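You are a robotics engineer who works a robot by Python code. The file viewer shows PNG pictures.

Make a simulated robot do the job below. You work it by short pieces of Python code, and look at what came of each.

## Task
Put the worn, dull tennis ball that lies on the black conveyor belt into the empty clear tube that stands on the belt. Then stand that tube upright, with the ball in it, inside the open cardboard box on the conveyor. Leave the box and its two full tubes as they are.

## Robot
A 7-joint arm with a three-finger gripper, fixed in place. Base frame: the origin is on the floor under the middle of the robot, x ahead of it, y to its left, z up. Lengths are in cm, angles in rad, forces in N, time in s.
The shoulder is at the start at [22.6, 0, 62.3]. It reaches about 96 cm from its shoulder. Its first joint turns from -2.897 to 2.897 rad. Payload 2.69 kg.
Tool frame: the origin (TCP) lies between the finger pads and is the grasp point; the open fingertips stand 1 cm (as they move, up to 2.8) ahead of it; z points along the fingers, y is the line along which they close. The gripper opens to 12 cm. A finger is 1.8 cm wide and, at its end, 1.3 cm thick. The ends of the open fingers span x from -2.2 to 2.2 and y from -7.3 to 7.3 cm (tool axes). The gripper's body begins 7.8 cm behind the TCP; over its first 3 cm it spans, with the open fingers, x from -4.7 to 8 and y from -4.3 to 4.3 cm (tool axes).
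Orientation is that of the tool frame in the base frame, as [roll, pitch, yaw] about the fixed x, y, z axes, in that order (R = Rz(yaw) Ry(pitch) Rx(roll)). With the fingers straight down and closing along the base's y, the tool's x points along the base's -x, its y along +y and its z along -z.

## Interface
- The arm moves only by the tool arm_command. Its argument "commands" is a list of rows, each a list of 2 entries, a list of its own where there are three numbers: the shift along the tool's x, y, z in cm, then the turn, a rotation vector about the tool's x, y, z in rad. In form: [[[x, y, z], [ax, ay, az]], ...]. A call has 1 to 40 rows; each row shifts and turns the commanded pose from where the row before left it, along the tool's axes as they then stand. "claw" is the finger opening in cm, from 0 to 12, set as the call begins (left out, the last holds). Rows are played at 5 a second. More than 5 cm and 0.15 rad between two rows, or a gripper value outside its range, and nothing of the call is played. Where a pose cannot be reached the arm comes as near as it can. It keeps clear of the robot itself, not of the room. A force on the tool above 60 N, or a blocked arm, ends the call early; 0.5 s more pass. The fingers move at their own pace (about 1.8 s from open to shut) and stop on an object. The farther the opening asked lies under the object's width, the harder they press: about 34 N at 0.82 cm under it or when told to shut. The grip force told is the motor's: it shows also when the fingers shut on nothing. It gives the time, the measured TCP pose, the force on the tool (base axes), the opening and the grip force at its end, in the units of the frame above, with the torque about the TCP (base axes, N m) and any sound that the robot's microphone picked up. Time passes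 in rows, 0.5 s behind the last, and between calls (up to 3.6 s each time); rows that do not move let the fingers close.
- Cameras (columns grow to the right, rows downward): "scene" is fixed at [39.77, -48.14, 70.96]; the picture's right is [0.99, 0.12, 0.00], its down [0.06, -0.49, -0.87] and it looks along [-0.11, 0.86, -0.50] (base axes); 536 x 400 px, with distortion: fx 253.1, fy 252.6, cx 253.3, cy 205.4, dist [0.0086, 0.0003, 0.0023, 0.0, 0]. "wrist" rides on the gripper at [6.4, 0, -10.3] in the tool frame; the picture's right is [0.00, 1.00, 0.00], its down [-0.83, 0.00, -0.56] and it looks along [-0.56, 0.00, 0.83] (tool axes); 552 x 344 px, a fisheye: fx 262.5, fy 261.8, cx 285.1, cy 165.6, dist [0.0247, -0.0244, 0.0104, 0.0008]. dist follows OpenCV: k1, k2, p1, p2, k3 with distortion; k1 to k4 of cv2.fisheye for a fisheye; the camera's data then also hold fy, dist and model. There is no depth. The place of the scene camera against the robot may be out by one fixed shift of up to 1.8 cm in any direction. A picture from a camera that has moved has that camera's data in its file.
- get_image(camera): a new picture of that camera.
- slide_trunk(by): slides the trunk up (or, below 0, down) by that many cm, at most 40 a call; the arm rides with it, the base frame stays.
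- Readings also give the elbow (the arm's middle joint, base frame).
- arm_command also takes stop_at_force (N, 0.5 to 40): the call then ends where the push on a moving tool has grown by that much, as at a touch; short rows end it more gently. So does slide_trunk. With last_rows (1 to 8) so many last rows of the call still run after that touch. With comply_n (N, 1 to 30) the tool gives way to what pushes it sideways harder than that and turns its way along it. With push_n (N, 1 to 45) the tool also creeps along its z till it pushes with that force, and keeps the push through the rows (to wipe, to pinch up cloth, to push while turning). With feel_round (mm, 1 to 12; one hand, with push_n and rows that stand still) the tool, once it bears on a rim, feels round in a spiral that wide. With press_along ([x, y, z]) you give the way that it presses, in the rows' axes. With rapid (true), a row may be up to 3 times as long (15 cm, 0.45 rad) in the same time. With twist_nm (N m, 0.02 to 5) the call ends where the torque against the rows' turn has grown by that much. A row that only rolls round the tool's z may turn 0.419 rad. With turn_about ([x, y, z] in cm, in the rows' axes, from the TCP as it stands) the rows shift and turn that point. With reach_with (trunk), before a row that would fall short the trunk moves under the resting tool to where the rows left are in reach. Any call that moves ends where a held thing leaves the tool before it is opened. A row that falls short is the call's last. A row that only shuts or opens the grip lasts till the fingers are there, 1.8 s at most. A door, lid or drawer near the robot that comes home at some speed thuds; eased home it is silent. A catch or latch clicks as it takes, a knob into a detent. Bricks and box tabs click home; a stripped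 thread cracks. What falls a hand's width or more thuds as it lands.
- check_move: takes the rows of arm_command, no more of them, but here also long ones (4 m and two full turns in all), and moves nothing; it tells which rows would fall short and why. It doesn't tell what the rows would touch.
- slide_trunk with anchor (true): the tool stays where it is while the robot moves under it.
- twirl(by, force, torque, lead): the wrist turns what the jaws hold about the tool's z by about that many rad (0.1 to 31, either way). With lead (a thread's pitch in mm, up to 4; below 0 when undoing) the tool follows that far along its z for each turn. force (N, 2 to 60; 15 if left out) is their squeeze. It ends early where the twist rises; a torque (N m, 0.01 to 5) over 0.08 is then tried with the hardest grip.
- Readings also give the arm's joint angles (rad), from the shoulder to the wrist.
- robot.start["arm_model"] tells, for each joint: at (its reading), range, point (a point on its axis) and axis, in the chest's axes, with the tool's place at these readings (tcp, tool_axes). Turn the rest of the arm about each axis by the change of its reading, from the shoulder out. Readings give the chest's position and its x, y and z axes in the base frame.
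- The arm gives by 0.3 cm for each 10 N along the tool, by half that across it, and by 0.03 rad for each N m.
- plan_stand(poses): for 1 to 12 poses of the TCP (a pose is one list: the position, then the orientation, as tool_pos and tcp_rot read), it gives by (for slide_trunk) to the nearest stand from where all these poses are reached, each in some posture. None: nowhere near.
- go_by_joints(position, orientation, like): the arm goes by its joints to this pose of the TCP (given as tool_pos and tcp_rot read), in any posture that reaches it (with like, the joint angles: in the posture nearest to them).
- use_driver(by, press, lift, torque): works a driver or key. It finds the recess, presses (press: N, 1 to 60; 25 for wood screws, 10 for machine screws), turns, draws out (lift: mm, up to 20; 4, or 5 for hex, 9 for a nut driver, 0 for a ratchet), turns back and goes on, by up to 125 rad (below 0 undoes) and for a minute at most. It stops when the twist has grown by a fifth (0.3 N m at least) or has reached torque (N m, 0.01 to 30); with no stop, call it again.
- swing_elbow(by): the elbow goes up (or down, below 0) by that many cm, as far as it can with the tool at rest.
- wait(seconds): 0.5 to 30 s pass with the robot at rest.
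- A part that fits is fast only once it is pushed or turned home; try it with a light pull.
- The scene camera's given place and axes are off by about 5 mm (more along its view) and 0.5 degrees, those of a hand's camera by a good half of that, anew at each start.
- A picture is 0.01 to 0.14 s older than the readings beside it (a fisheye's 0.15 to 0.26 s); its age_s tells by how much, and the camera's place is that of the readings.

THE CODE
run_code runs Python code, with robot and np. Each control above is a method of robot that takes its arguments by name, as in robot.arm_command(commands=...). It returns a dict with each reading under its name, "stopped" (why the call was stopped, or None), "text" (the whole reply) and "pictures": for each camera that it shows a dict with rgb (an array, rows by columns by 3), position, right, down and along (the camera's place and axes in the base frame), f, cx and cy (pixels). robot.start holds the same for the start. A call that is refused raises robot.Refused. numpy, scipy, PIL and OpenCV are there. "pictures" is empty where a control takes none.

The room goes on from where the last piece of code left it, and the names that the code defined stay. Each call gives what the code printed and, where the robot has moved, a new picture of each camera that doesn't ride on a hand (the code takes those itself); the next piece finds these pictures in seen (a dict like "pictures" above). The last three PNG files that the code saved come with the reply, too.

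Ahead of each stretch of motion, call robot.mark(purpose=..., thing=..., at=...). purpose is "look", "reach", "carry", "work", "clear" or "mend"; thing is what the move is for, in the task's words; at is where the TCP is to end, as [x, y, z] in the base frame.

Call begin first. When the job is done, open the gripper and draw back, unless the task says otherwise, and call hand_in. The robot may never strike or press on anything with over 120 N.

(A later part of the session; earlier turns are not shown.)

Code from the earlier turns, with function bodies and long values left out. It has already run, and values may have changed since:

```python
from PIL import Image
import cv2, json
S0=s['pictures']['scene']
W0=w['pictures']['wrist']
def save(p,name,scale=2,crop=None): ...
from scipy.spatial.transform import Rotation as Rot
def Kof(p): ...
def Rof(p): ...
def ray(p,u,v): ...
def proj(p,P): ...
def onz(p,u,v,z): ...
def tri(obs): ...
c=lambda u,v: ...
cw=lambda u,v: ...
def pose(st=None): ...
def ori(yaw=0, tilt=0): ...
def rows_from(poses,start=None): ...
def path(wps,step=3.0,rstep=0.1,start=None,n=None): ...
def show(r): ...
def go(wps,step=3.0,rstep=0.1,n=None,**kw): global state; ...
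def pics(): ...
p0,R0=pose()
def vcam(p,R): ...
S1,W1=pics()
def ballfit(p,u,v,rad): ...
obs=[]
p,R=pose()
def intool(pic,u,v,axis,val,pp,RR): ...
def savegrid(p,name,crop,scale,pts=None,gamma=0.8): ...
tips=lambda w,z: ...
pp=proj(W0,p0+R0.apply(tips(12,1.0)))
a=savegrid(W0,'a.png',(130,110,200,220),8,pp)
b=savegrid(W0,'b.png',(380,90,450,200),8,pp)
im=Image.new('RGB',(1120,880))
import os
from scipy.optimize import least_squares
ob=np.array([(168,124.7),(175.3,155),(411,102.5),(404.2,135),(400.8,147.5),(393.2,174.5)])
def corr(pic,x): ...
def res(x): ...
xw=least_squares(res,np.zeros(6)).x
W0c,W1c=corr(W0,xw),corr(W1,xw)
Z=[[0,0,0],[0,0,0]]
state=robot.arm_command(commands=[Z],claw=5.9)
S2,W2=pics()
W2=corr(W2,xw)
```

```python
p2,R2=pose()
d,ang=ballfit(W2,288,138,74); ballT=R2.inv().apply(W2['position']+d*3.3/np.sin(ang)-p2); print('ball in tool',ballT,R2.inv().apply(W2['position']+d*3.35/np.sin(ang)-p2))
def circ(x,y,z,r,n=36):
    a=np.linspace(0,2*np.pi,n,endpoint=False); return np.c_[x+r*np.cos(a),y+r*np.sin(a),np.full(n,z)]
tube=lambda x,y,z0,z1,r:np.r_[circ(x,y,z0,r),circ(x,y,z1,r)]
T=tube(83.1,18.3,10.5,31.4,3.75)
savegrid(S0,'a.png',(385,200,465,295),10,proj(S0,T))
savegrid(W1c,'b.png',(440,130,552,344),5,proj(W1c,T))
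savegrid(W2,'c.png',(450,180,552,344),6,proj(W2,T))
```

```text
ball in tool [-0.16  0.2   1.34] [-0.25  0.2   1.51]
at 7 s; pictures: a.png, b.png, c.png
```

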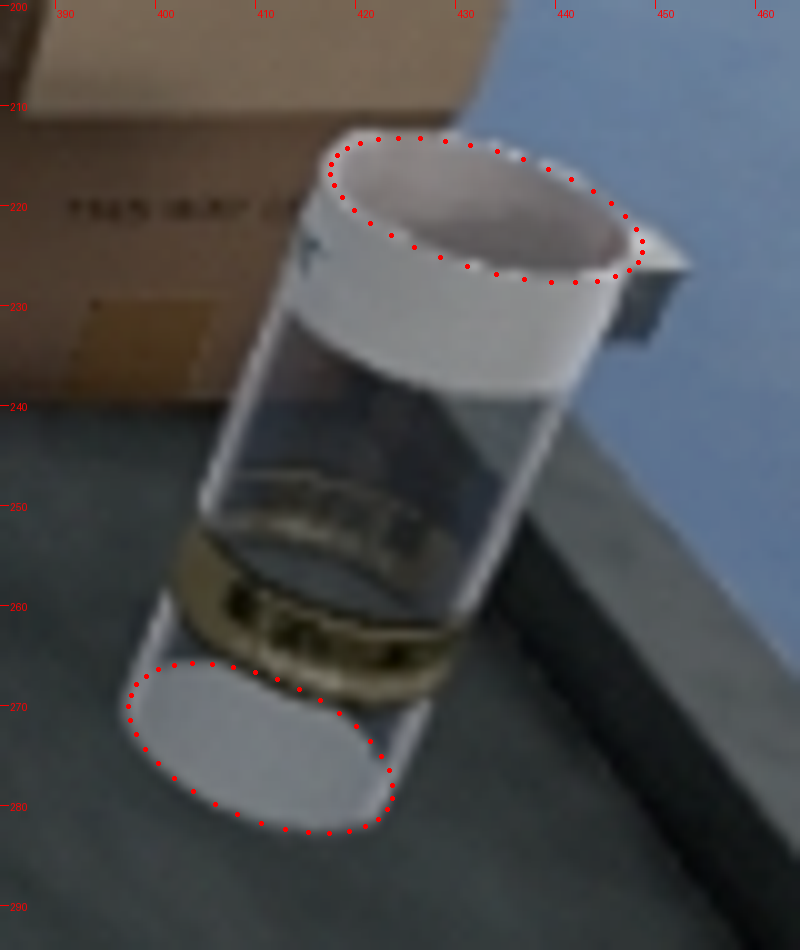

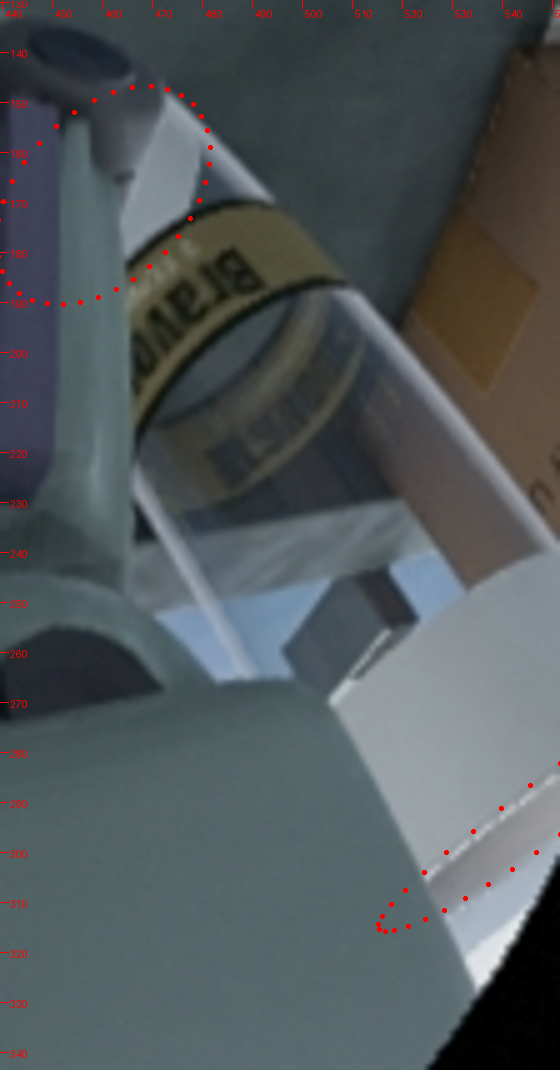

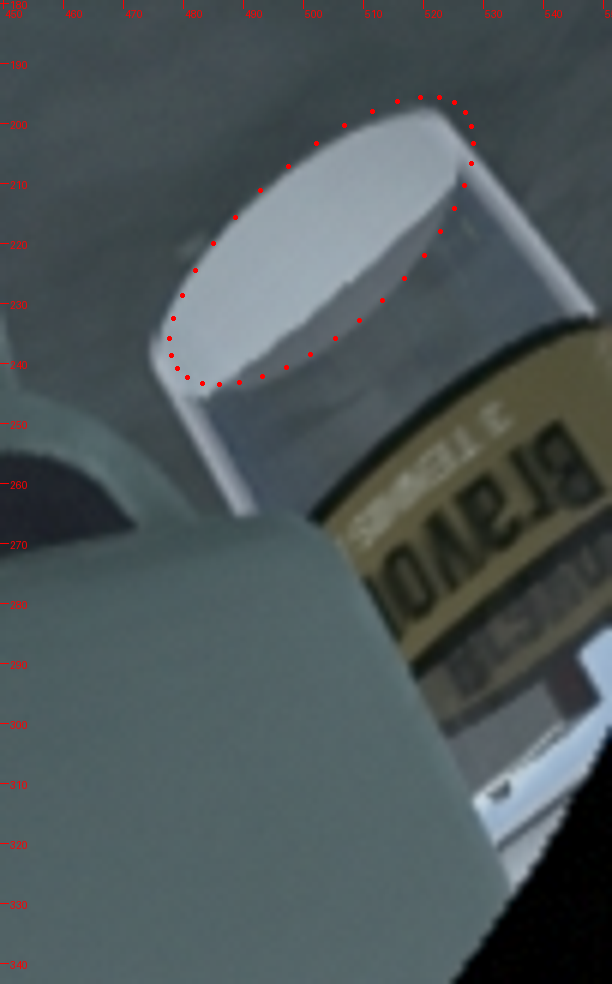

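```python
robot.mark(purpose='carry',thing='worn tennis ball into the empty clear tube',at=[83.2,17.8,34.6])
r=go([((72.3,-5.8,24),ori()),((76.5,3,37.5),ori()),((83.2,17.7,41),ori())],step=3.6)
S3,W3=pics(); W3=corr(W3,xw)
T=tube(83.3,17.9,10.5,31.5,3.75)
savegrid(W3,'a.png',(0,0,552,344),2,None)
savegrid(W3,'b.png',(210,10,370,150),6,proj(W3,T))
savegrid(S3,'c.png',(340,110,536,300),5,proj(S3,T))
```

```text
{'stopped': None, 'time': 10.0, 'tool_pos': [83.04, 17.91, 40.94], 'tcp_rot': [-3.141, -0.001, 3.14], 'force': [0.2, 0.3, -1.1], 'ft_torque': [0.0, 0.01, 0.01], 'gripper_width': 5.89, 'grasp_force': 0.5, 'joint angles': [-0.894, 1.548, 1.52, 1.215, -1.532, -1.613, -0.318], 'elbow': [47.8, 25.88, 63.2], 'chest position': [12.51, -0.0, 63.84]}
at 10 s; pictures: scene, a.png, b.png, c.png
```

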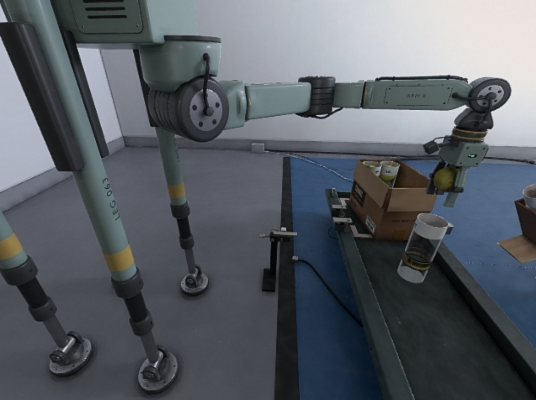

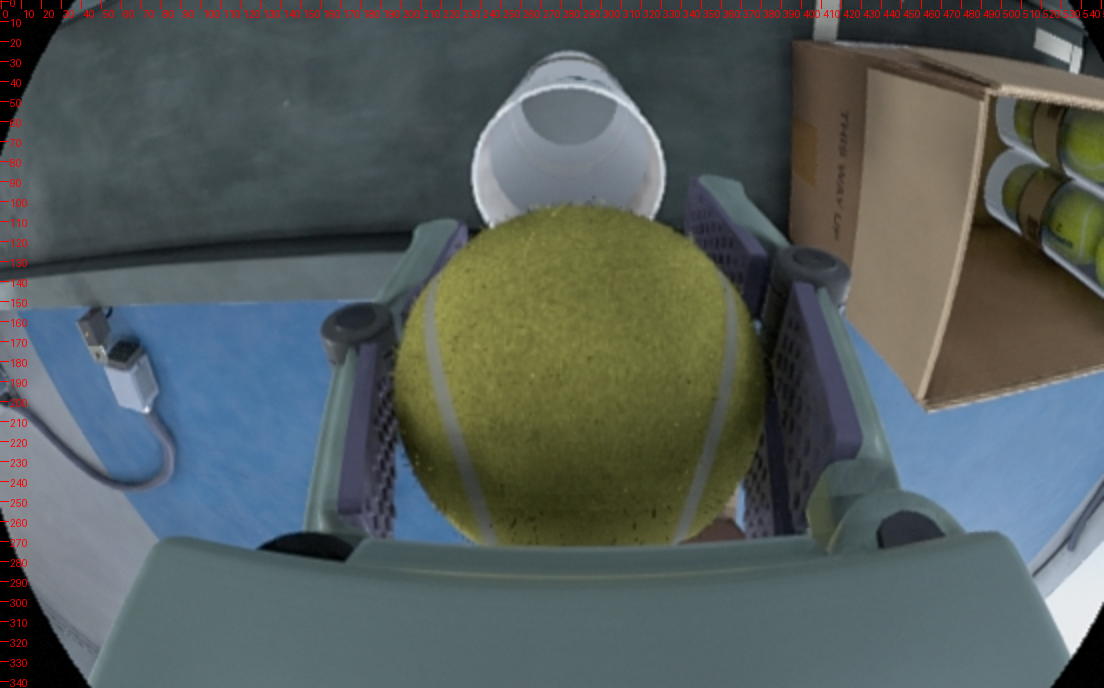

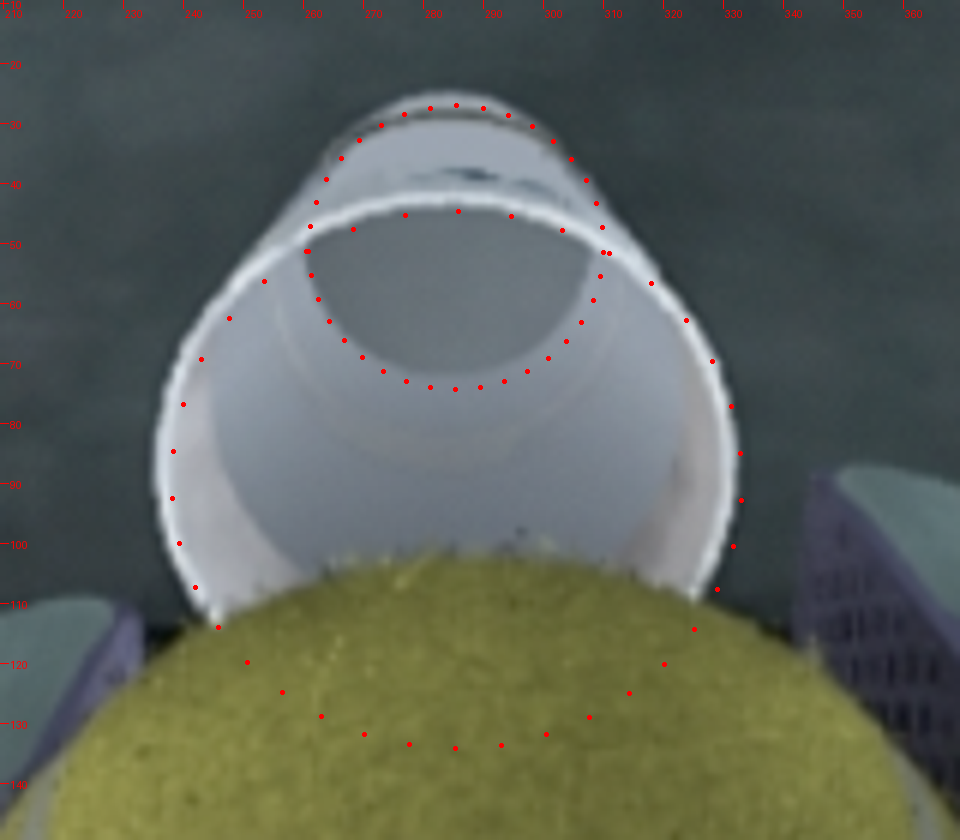

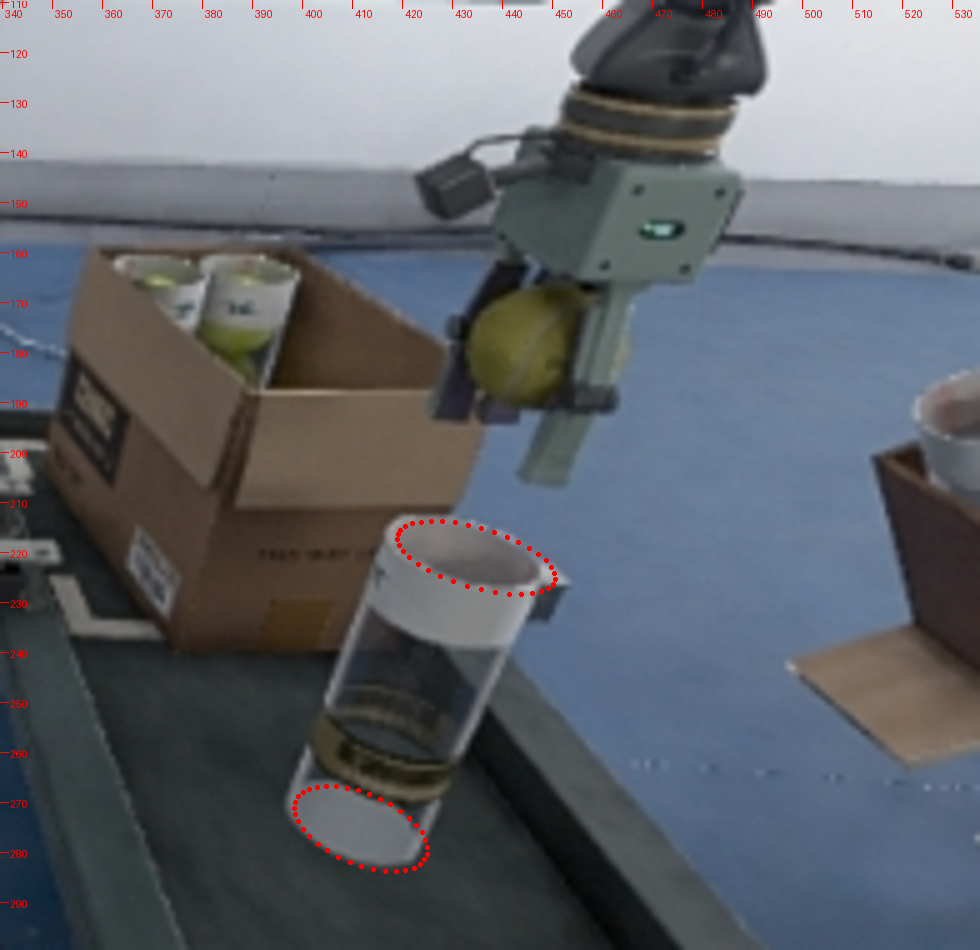

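```python
p3,R3=pose()
def ballfit2(p,u,v,rad,vmax=1e9,thr=18):
    im=np.asarray(p['rgb']).astype(float)
    m=((im[...,0]+im[...,1])/2-im[...,2])
    yy,xx=np.mgrid[:m.shape[0],:m.shape[1]]
    mask=((m>thr)&(np.hypot(xx-u,yy-v)<rad)).astype('uint8')
    mask=cv2.morphologyEx(mask,cv2.MORPH_CLOSE,np.ones((5,5),'uint8'))
    cs,_=cv2.findContours(mask,cv2.RETR_EXTERNAL,cv2.CHAIN_APPROX_NONE); cc=max(cs,key=len)[:,0]
    cc=cc[cc[:,1]<vmax]
    D=np.array([ray(p,*q) for q in cc.astype(float)])
    for i in range(3):
        a=np.linalg.lstsq(D,np.ones(len(D)),rcond=None)[0]; e=D@a-1; D=D[abs(e)<2*e.std()]
    n=np.linalg.norm(a); ang=np.arccos(1/n)+0.4/p['f']
    return a/n,ang
d,ang=ballfit2(W3,290,194,100,255,14)
for rr in (3.25,3.3,3.35): print(rr,R3.inv().apply(W3['position']+d*rr/np.sin(ang)-p3))
# rim: centre line of bright ring
g=cv2.cvtColor(np.asarray(W3['rgb']).astype('uint8'),cv2.COLOR_RGB2GRAY).astype(float)
from scipy.ndimage import map_coordinates
rim=[]
for a in np.radians(np.arange(-205,26,7.)):
    rs=np.arange(40,53,0.1); u=284+rs*np.cos(a); v=87.5+rs*np.sin(a)*0.94
    val=map_coordinates(g,[v,u],order=3); i=val.argmax(); rim.append((u[i],v[i]))
rim=np.array(rim)
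for z in (31,31.5,32):
    Q=np.array([onz(W3,*q,z) for q in rim])
    f=least_squares(lambda x:np.hypot(Q[:,0]-x[0],Q[:,1]-x[1])-x[2],[83,18,3.7],loss='soft_l1',f_scale=0.03); print(z,f.x,np.std(f.fun))
S3b,W3b=pics(); W3b=corr(W3b,xw)
d,ang=ballfit2(W3b,290,194,100,255,14); print(R3.inv().apply(W3b['position']+d*3.3/np.sin(ang)-p3))
savegrid(W3,'a.png',(140,20,460,290),4,rim)
savegrid(W2,'b.png',(140,20,460,290),4,None)
savegrid(S3,'c.png',(410,150,480,235),12,proj(S3,p3+R3.apply(tips(5.9,2.5))))
```

```text
3.25 [-0.02  0.13 -3.04]
3.3 [-0.11  0.14 -2.93]
3.35 [-0.2   0.14 -2.81]
31 [83.22 17.75  3.78] 0.013963324982559972
31.5 [83.06 17.76  3.69] 0.013620466029368427
32 [82.91 17.76  3.59] 0.013277630699601216
[-0.12  0.14 -2.87]
at 10 s; pictures: a.png, b.png, c.png
```

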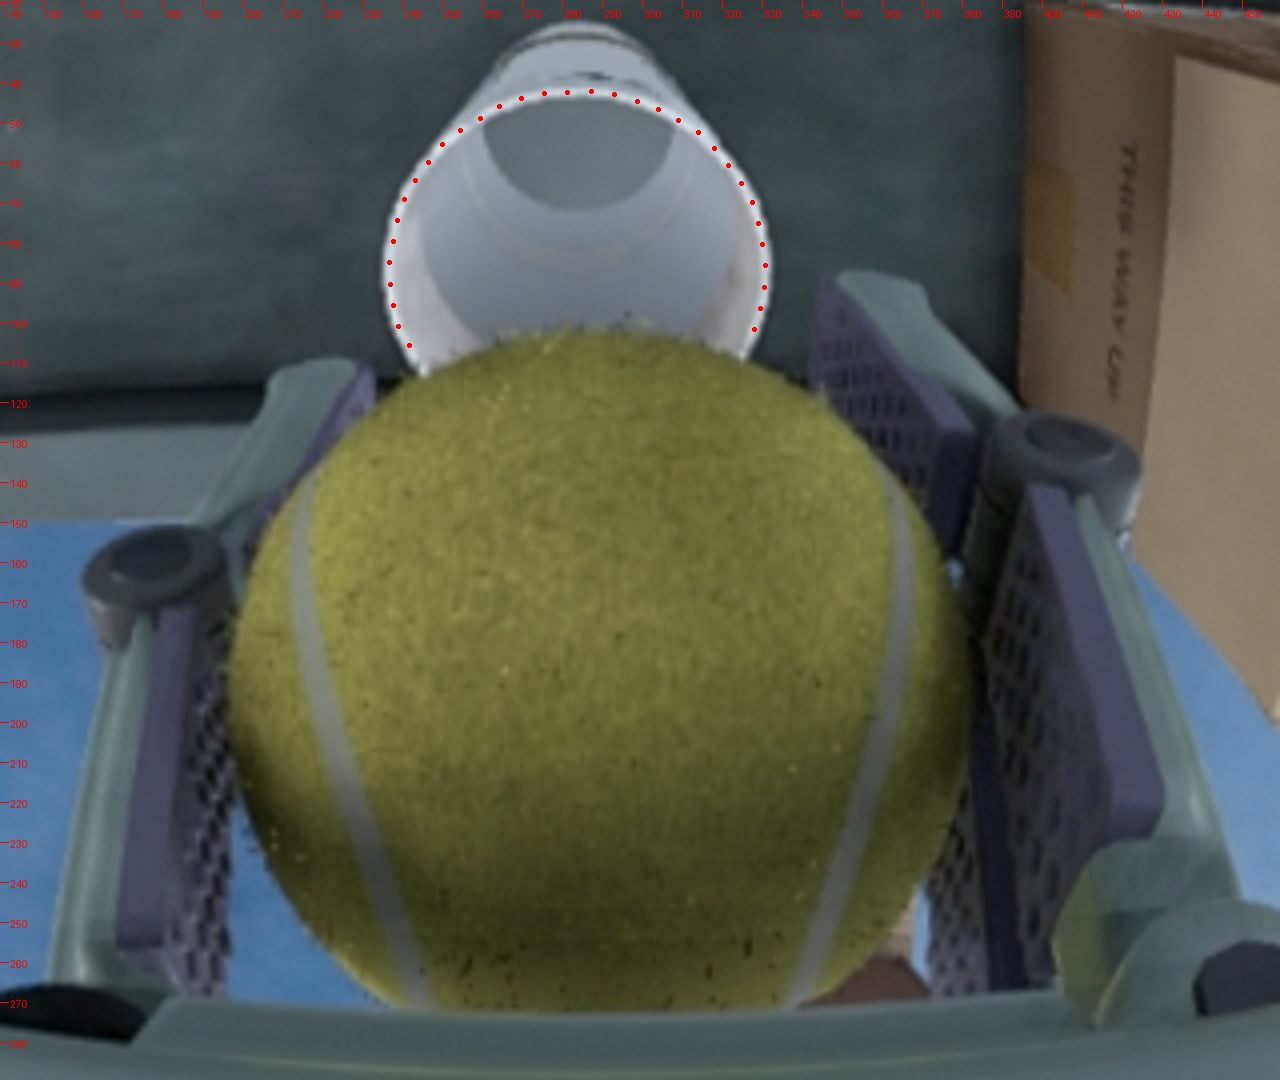

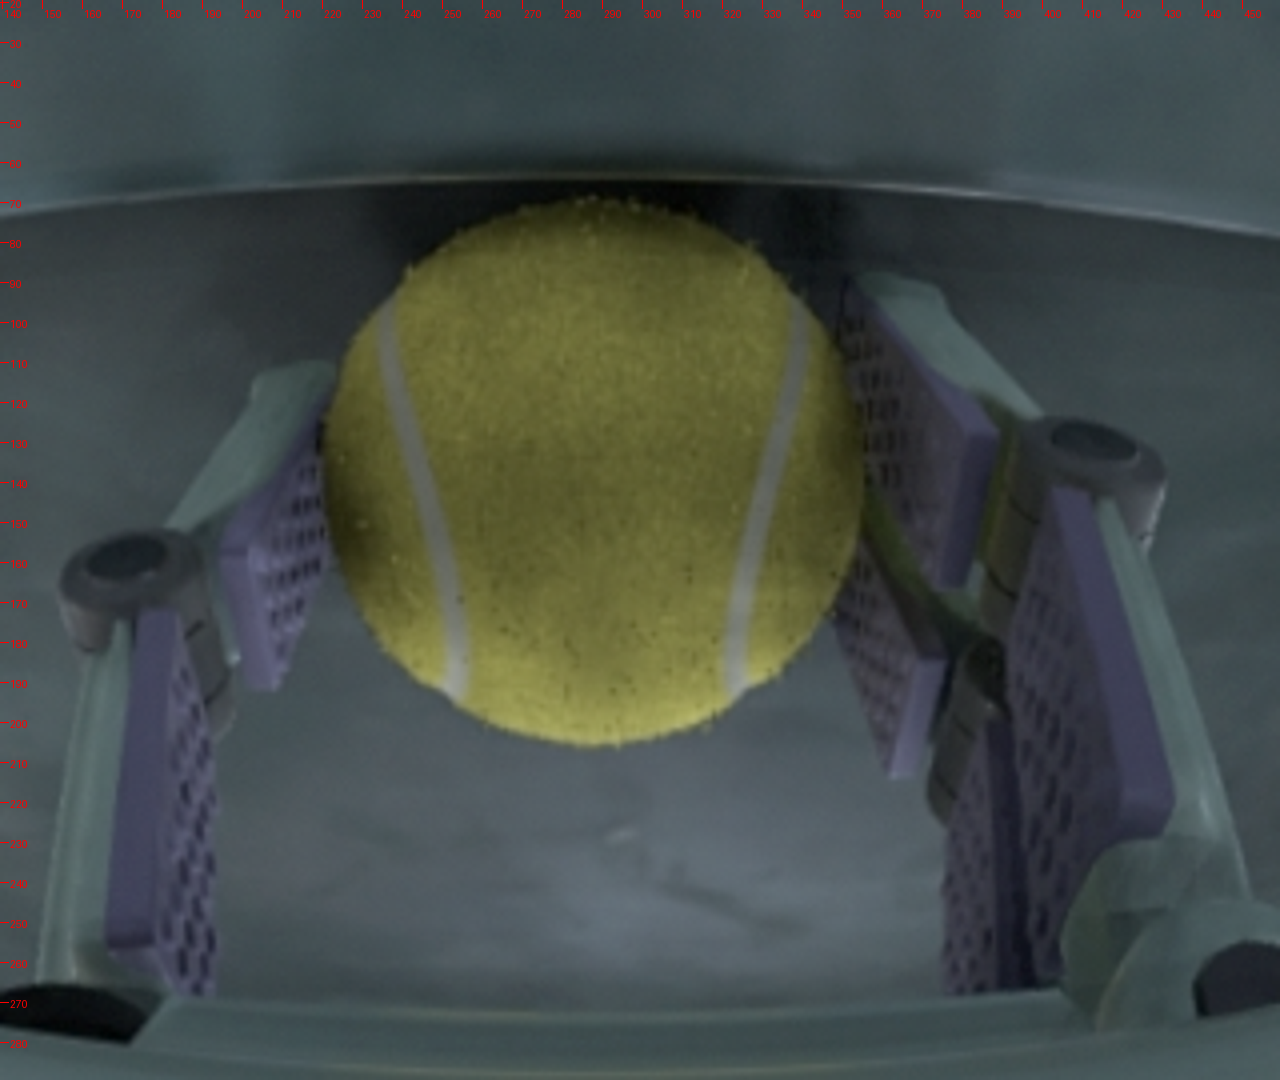

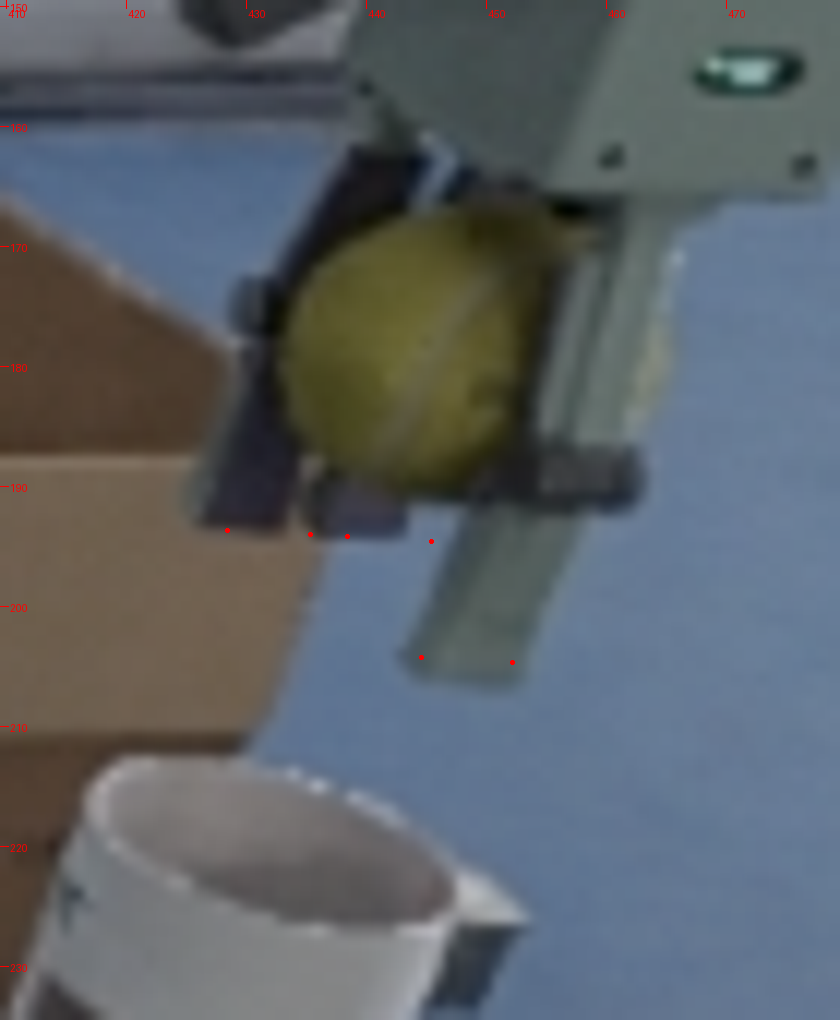

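```python
robot.mark(purpose='carry',thing='worn tennis ball into the empty clear tube',at=[82.97,17.65,34.7])
r=go([((82.97,17.65,34.7),ori())],step=1.2,stop_at_force=4)
S4,W4=pics(); W4=corr(W4,xw); p4,R4=pose()
T=tube(83.06,17.76,10.5,31.5,3.69)
d,ang=ballfit2(W4,290,194,100,255,14); print('ball',W4['position']+d*3.3/np.sin(ang))
savegrid(W4,'a.png',(140,20,460,290),4,proj(W4,T))
savegrid(S4,'c.png',(400,170,480,255),12,None)
```

```text
{'stopped': None, 'time': 13.0, 'tool_pos': [82.99, 17.68, 34.64], 'tcp_rot': [-3.141, 0.0, -3.135], 'force': [0.5, -0.4, -0.3], 'ft_torque': [-0.01, 0.04, 0.02], 'gripper_width': 5.89, 'grasp_force': 1.2, 'joint angles': [-0.892, 1.461, 1.571, 1.215, -1.468, -1.532, -0.332], 'elbow': [47.94, 25.58, 59.96], 'chest position': [12.62, 0.01, 63.91]}
ball [83.22 17.73 37.5 ]
at 13 s; pictures: scene, a.png, c.png
```

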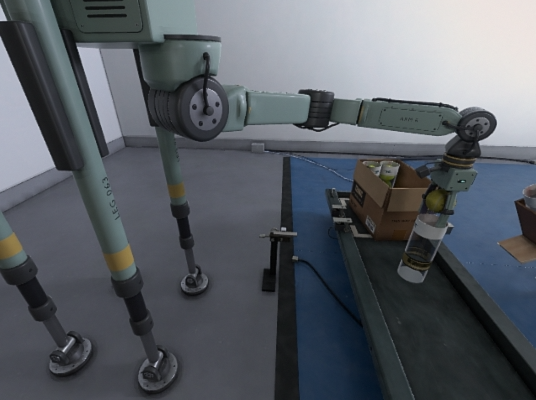

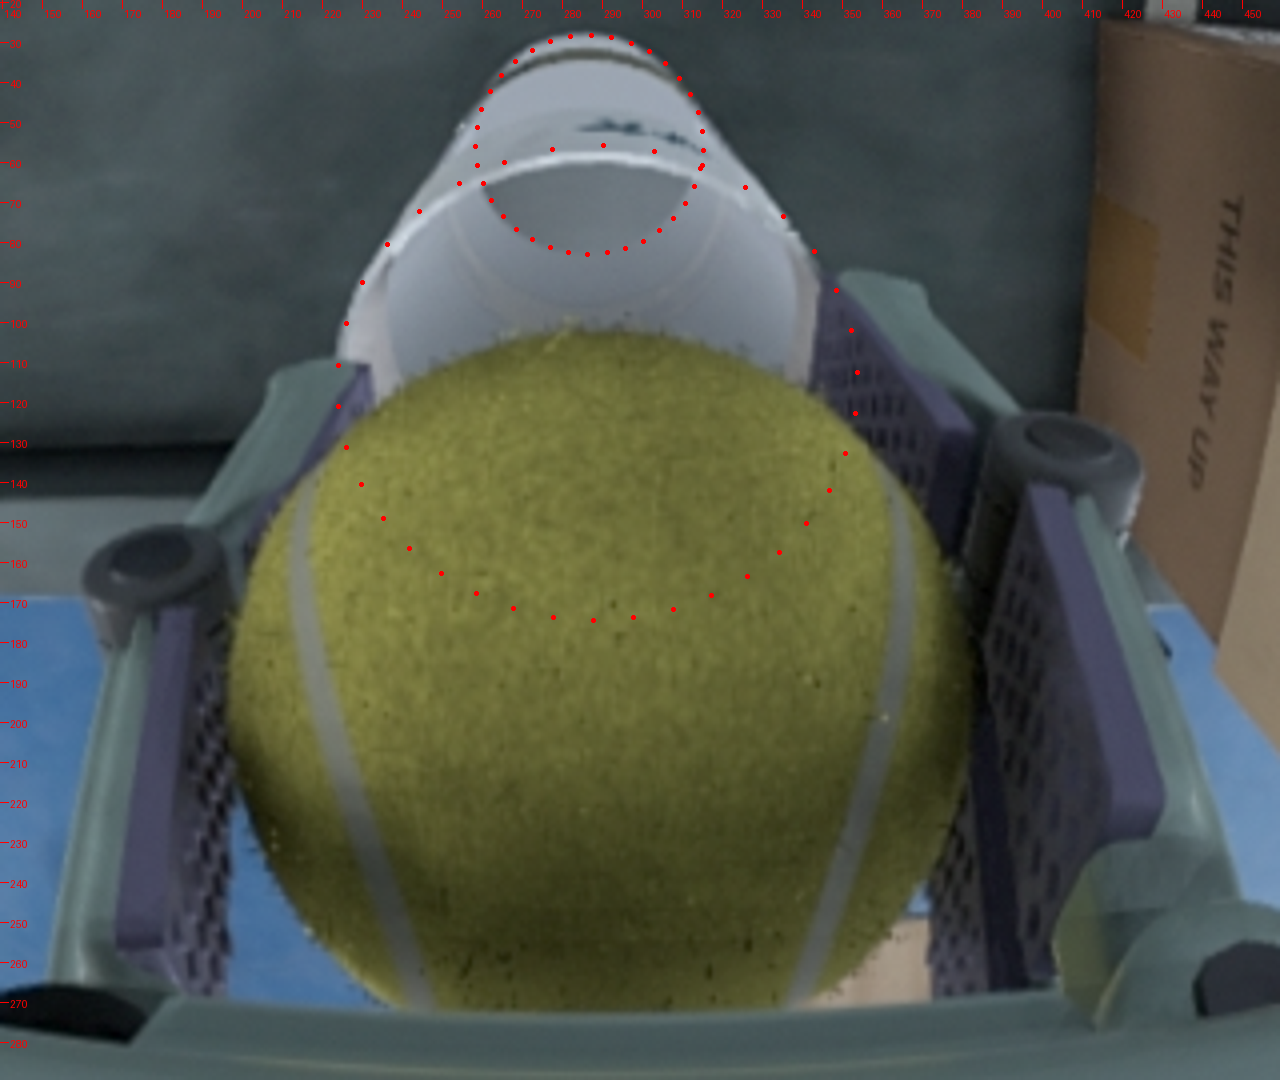

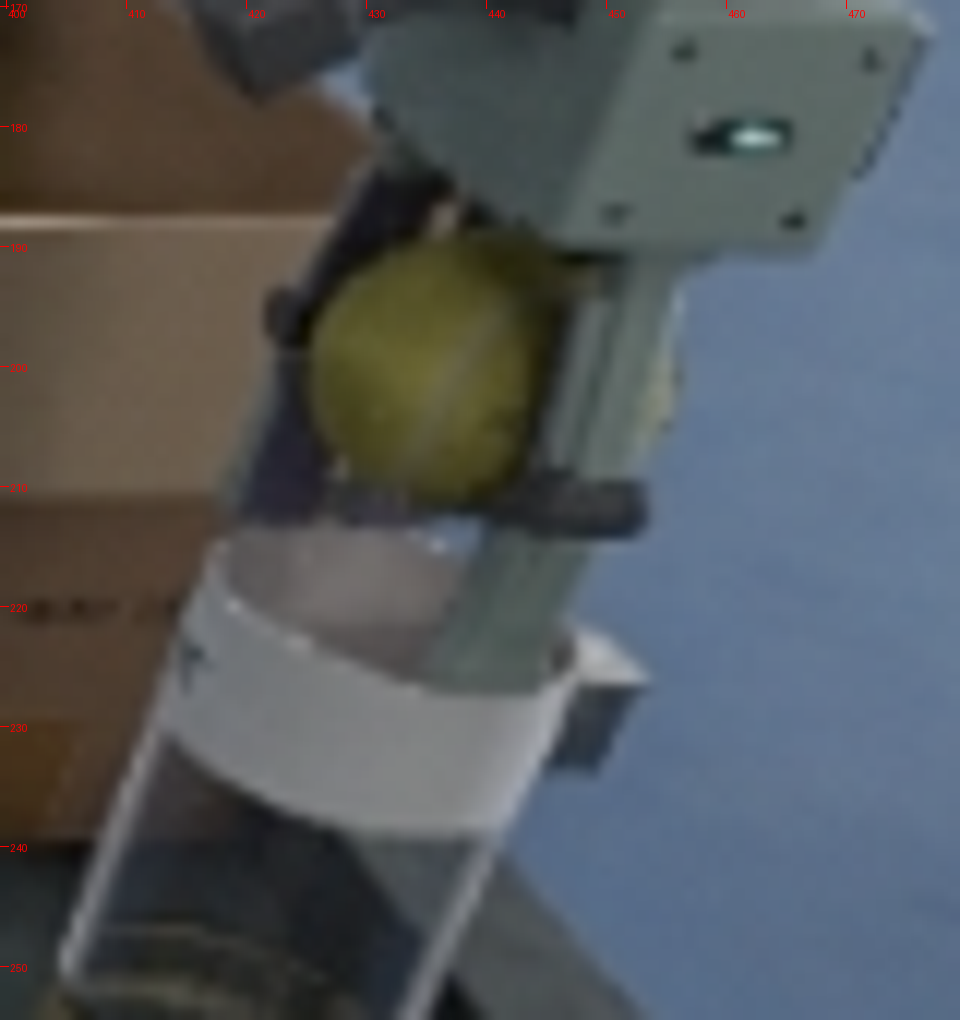

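```python
robot.mark(purpose='clear',thing='worn tennis ball, let go into the tube',at=[82.99,17.68,34.64])
state=robot.arm_command(commands=[Z,Z,Z],claw=7.1); show(state); print(state['text'])
S5,W5=pics(); W5=corr(W5,xw); p5,R5=pose()
savegrid(W5,'a.png',(0,0,552,344),2,None)
savegrid(S5,'c.png',(340,110,536,300),5,None)
```

```text
{'stopped': None, 'time': 13.9, 'tool_pos': [82.99, 17.53, 34.81], 'tcp_rot': [-3.141, 0.0, -3.135], 'force': [0.0, 0.6, 0.8], 'ft_torque': [0.0, -0.02, 0.01], 'gripper_width': 7.06, 'grasp_force': 0.1, 'joint angles': [-0.894, 1.463, 1.569, 1.215, -1.47, -1.534, -0.332], 'elbow': [47.94, 25.58, 59.96], 'chest position': [12.61, 0.01, 63.91]}
  >> heard: thud
time: 13.9
tool_pos: [82.99, 17.53, 34.81]
tcp_rot: [-3.141, 0.0, -3.135]
force: [0.0, 0.6, 0.8]
mean force: [-0.01, -0.13, -0.27]
ft_torque: [0.0, -0.02, 0.01]
gripper_width: 7.06
grasp_force: 0.1
joint angles: [-0.894, 1.463, 1.569, 1.215, -1.47, -1.534, -0.332]
elbow: [47.94, 25.58, 59.96]
joints allow a turn about the tool's z of: [3.316, -2.618]
trunk travel left (down, up): [-21.5, 39.8]
chest position: [12.61, 0.01, 63.91]
chest axes: [[1.0, 0.0, 0.0], [0.0, 1.0, 0.0], [0.0, 0.0, 1.0]]
heard: thud
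at 14 s; pictures: scene, a.png, c.png
```

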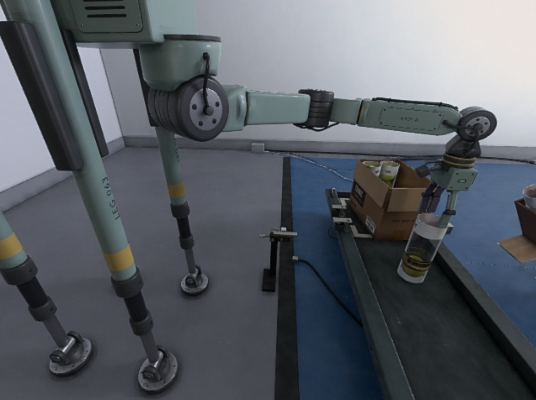

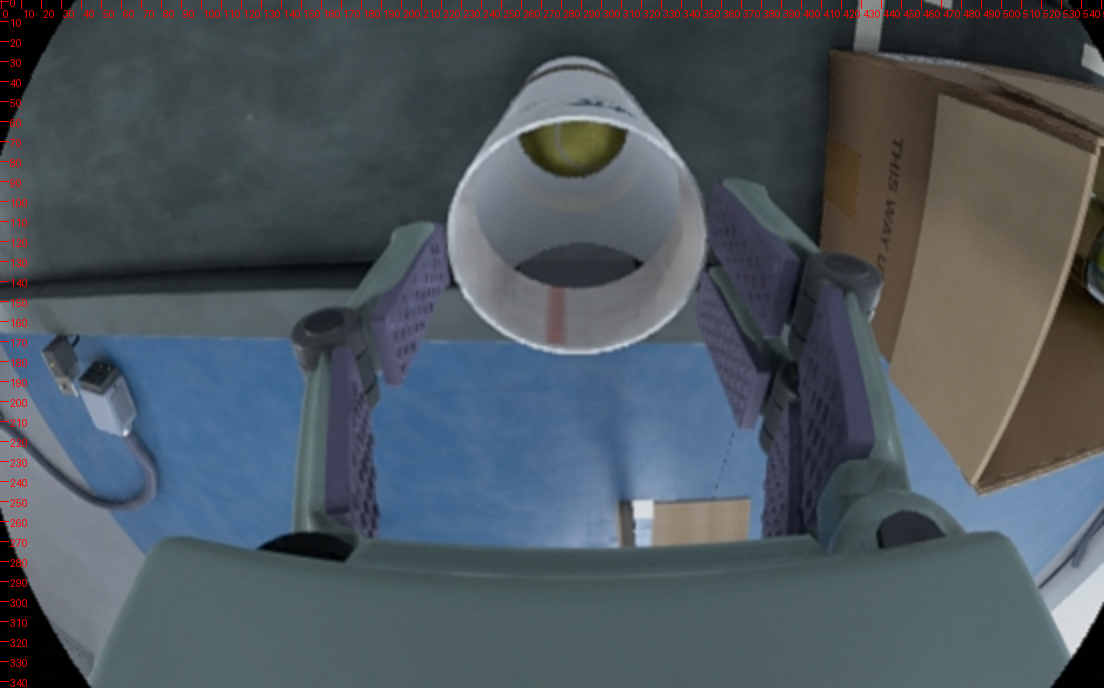

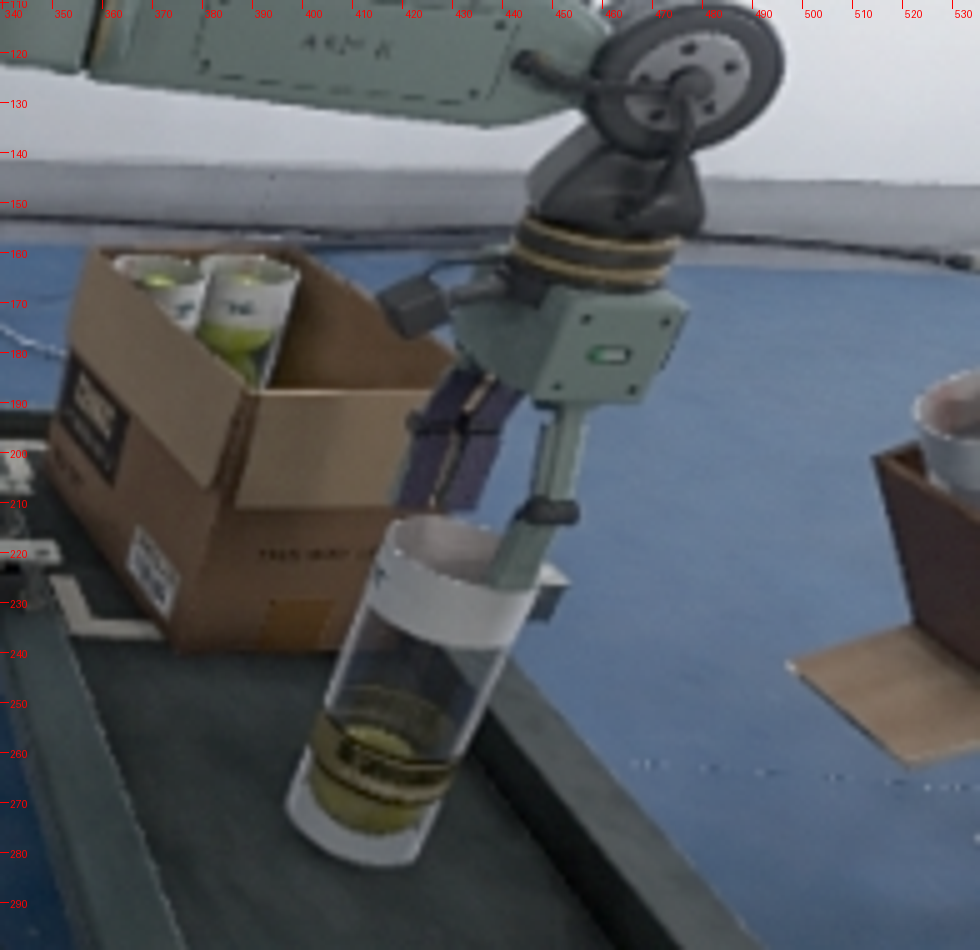

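```python
def rimfit(p,cu,cv,r0,r1,asp,a0=0,a1=360):
    g=cv2.cvtColor(np.asarray(p['rgb']).astype('uint8'),cv2.COLOR_RGB2GRAY).astype(float); out=[]
    for a in np.radians(np.arange(a0,a1,7.)):
        rs=np.arange(r0,r1,0.1); u=cu+rs*np.cos(a); v=cv+rs*np.sin(a)*asp
        val=map_coordinates(g,[v,u],order=3); i=val.argmax(); out.append((u[i],v[i]))
    return np.array(out)
rim5=rimfit(W5,288,117,58,68,0.92)
for z in (31,31.5,32):
    Q=np.array([onz(W5,*q,z) for q in rim5])
    f=least_squares(lambda x:np.hypot(Q[:,0]-x[0],Q[:,1]-x[1])-x[2],[83,18,3.7],loss='soft_l1',f_scale=0.03); print(z,f.x,np.std(f.fun))
savegrid(W3,'a.png',(390,10,552,220),5,None)
savegrid(W5,'b.png',(400,10,552,260),4,None)
savegrid(S3,'c.png',(340,150,450,250),9,None)
```

```text
31 [83.42 17.82  3.86] 0.06279720877611818
31.5 [83.19 17.81  3.72] 0.060510157010002424
32 [82.96 17.79  3.58] 0.058229120828560056
at 14 s; pictures: a.png, b.png, c.png
```

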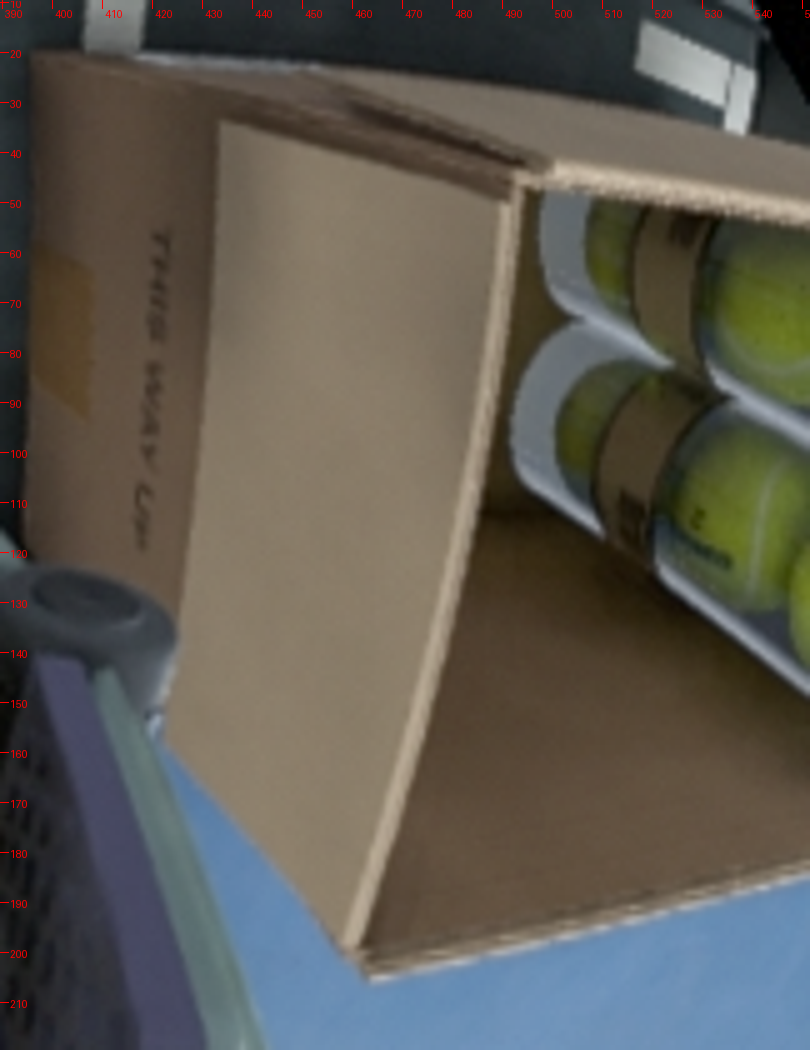

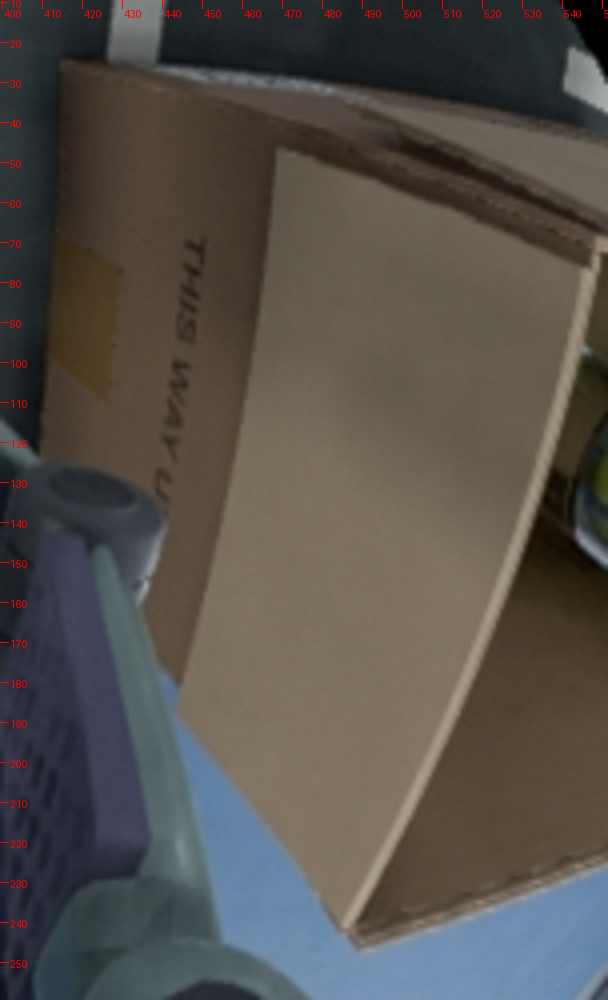

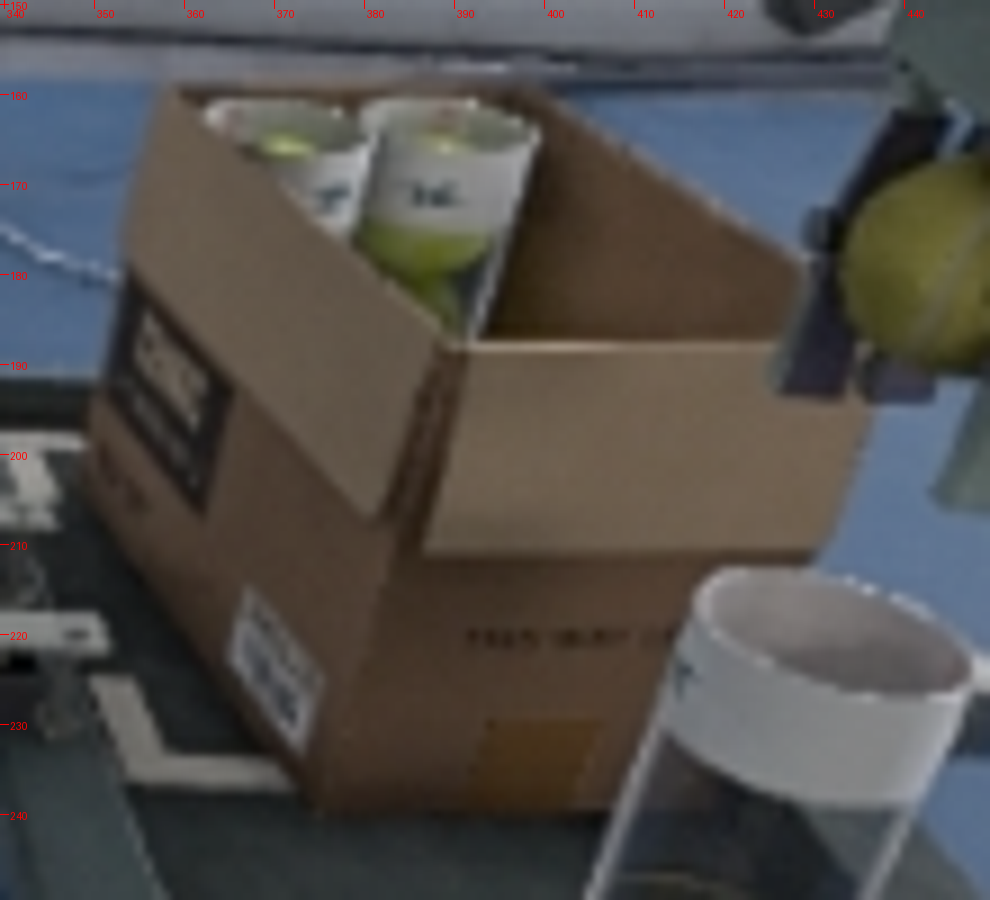

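```python
def boxpts(b):
    xA,yA,th,Wd,L,zt,z0=b; e1=np.array([np.cos(th),np.sin(th)]); e2=np.array([-np.sin(th),np.cos(th)]); A=np.array([xA,yA])
    P={'A':A,'B':A+Wd*e1,'C':A+Wd*e1+L*e2,'D':A+L*e2}
    o={k:np.r_[v,zt] for k,v in P.items()}; o.update({k.lower():np.r_[v,z0] for k,v in P.items()}); return o
OB=[('S','A',389.3,187.8),('S','B',439.5,186.4),('S','C',398.5,158.8),('S','D',358.5,158.8),('S','a',374,240),('S','d',348,203),
    (W0c,'A',502.7,203.7),(W0c,'C',538.2,227.2),(W3,'A',493,45.3),(W3,'B',461.5,201),(W3,'a',395.5,20.3),(W5,'A',549,70.5),(W5,'B',487.5,243),(W5,'a',414.8,24.7)]
tp=p3+R3.apply(tips(5.9,2.6))
def resb(x):
    Sc=corr(S0,x[7:13]); P=boxpts(x[:7]); r=[]
    for p,k,u,v in OB:
        r+=list((proj(Sc if isinstance(p,str) else p,P[k])[0]-[u,v])/(0.8 if isinstance(p,str) else 2))
    r+=list((proj(Sc,[71.55,-6.3,13.7])[0]-[406.0,334.2])/0.8)
    r+=list((proj(Sc,[83.15,17.75,31.5])[0]-[432.0,219.6])/0.8)
    r+=list((proj(Sc,tp[2])[0]-[426.2,193.3])/0.8)+list((proj(Sc,tp[5])[0]-[443.5,194.2])/0.8)
    return np.r_[r,x[7:10]/1.0,x[10:13]/0.009]
f=least_squares(resb,[75.6,33,0.17,17,28,34.2,10.5,0,0,0,0,0,0]); print(f.x,np.degrees(f.x[2])); print(f.fun.round(1))
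BX=f.x[:7]; xs=f.x[7:]; BP=boxpts(BX); print(BP)
Sc=corr(S3,xs)
print('full tubes',onz(Sc,371.5,164,31.9),onz(Sc,389.5,163.7,31.9),onz(W3,505,96,11),onz(W3,510,56,11))
print('tube bottom',onz(Sc,410,274.2,10.5))
```

```text
[77.19 35.16  0.13 17.09 27.98 32.94 10.37  0.12 -0.52  0.44  0.01 -0.01
 -0.01] 7.723202103027961
[ 0.6 -0.6  0.1  0.4 -1.5 -0.  -0.2  0.5  0.3 -0.1  1.   1.1  0.3  0.1
  0.3 -0.2  0.8 -0.1 -0.7  0.6  0.7  0.2  0.3 -0.7 -0.9  0.   0.3  0.2
 -1.2 -0.2  0.6  0.4  0.5 -0.4  0.1 -0.5  0.1 -0.5  0.4  0.7 -0.7 -0.9]
{'A': array([77.19, 35.16, 32.94]), 'B': array([94.13, 37.46, 32.94]), 'C': array([90.37, 65.18, 32.94]), 'D': array([73.43, 62.89, 32.94]), 'a': array([77.19, 35.16, 10.37]), 'b': array([94.13, 37.46, 10.37]), 'c': array([90.37, 65.18, 10.37]), 'd': array([73.43, 62.89, 10.37])}
full tubes [78.42 60.25 31.9 ] [86.14 61.42 31.9 ] [86.87 62.1  11.  ] [78.61 60.62 11.  ]
tube bottom [83.19 17.72 10.5 ]
at 14 s; pictures: none, as the robot has not moved
```

```python
e1=np.array([np.cos(BX[2]),np.sin(BX[2])]); e2=np.array([-e1[1],e1[0]])
loc=lambda u,v:BX[:2]+u*e1+v*e2
for u,v in [(8.3,10),(7.3,9.8)]:
  q=loc(u,v)
  for yaw,t in [(8,14),(8,18),(15,14),(15,17),(15,20)]:
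    O=ori(yaw,t); w=np.r_[q,55]-23.5*O.apply([0,0,1]); 
    print(q,yaw,t,round(np.linalg.norm(w-[22.6,0,63.9]),1),robot.check_move(commands=rows_from([((83.05,17.65,30),O),((83.05,17.65,55),O),((*q,55),O),((*q,42),O),((*q,30),O)]))['text'][:150])
print('knuckles',intool(W5,146,165,0,0.9,p5,R5),intool(W5,440,137,0,2.2,p5,R5), 'open',intool(W1c,115,175,0,0.9,p,R),intool(W1c,473,148,0,2.2,p,R))
```

```text
[84.07 46.19] 8 14 73.3 would fall short: row 3, 5 (row 3: the arm is stretched; short by 1.2 cm and 0.0 rad; the last pose is in reach with the trunk moved by -5.0 cm; with 
[84.07 46.19] 8 18 71.9 every row is in reach
[84.07 46.19] 15 14 73.0 would fall short: row 3 (row 3: the arm is stretched; short by 0.8 cm and 0.0 rad; the last pose is in reach with the trunk moved by -5.0 cm; with rea
[84.07 46.19] 15 17 71.9 every row is in reach
[84.07 46.19] 15 20 70.7 every row is in reach
[83.11 45.86] 8 14 72.4 every row is in reach
[83.11 45.86] 8 18 71.0 every row is in reach
[83.11 45.86] 15 14 72.0 every row is in reach
[83.11 45.86] 15 17 70.9 every row is in reach
[83.11 45.86] 15 20 69.8 every row is in reach
knuckles [ 0.9  -5.35 -2.71] [ 2.2   5.85 -2.68] open [ 0.9  -6.55 -3.28] [ 2.2   7.   -3.28]
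at 14 s; pictures: scene
```

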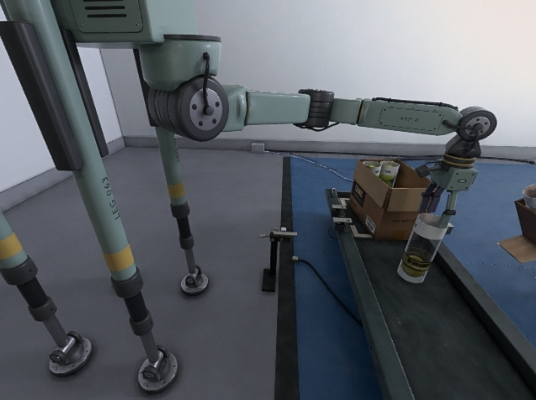

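```python
OG=ori(15,19)
robot.mark(purpose='reach',thing='clear tube with the ball',at=[83.05,17.65,30.1])
r=go([((83.0,17.62,34.4),ori(8,10)),((83.05,17.65,30.1),OG)],step=1.3,rstep=0.06,claw=9.6)
S6,W6=pics(); W6=corr(W6,xw); p6,R6=pose()
T=tube(83.19,17.8,10.5,31.5,3.72)
savegrid(W6,'a.png',(0,0,552,344),2,proj(W6,T))
savegrid(S6,'c.png',(340,110,536,300),5,None)
```

```text
{'stopped': None, 'time': 16.2, 'tool_pos': [83.07, 17.67, 30.0], 'tcp_rot': [3.137, 0.333, -2.88], 'force': [0.0, 0.0, -0.5], 'ft_torque': [-0.01, 0.01, 0.01], 'gripper_width': 9.6, 'grasp_force': 0.0, 'joint angles': [-1.077, 1.354, 1.651, 1.543, -1.115, -1.248, -0.794], 'elbow': [42.18, 29.09, 55.91], 'chest position': [12.52, -0.01, 64.11]}
at 16 s; pictures: scene, a.png, c.png
```

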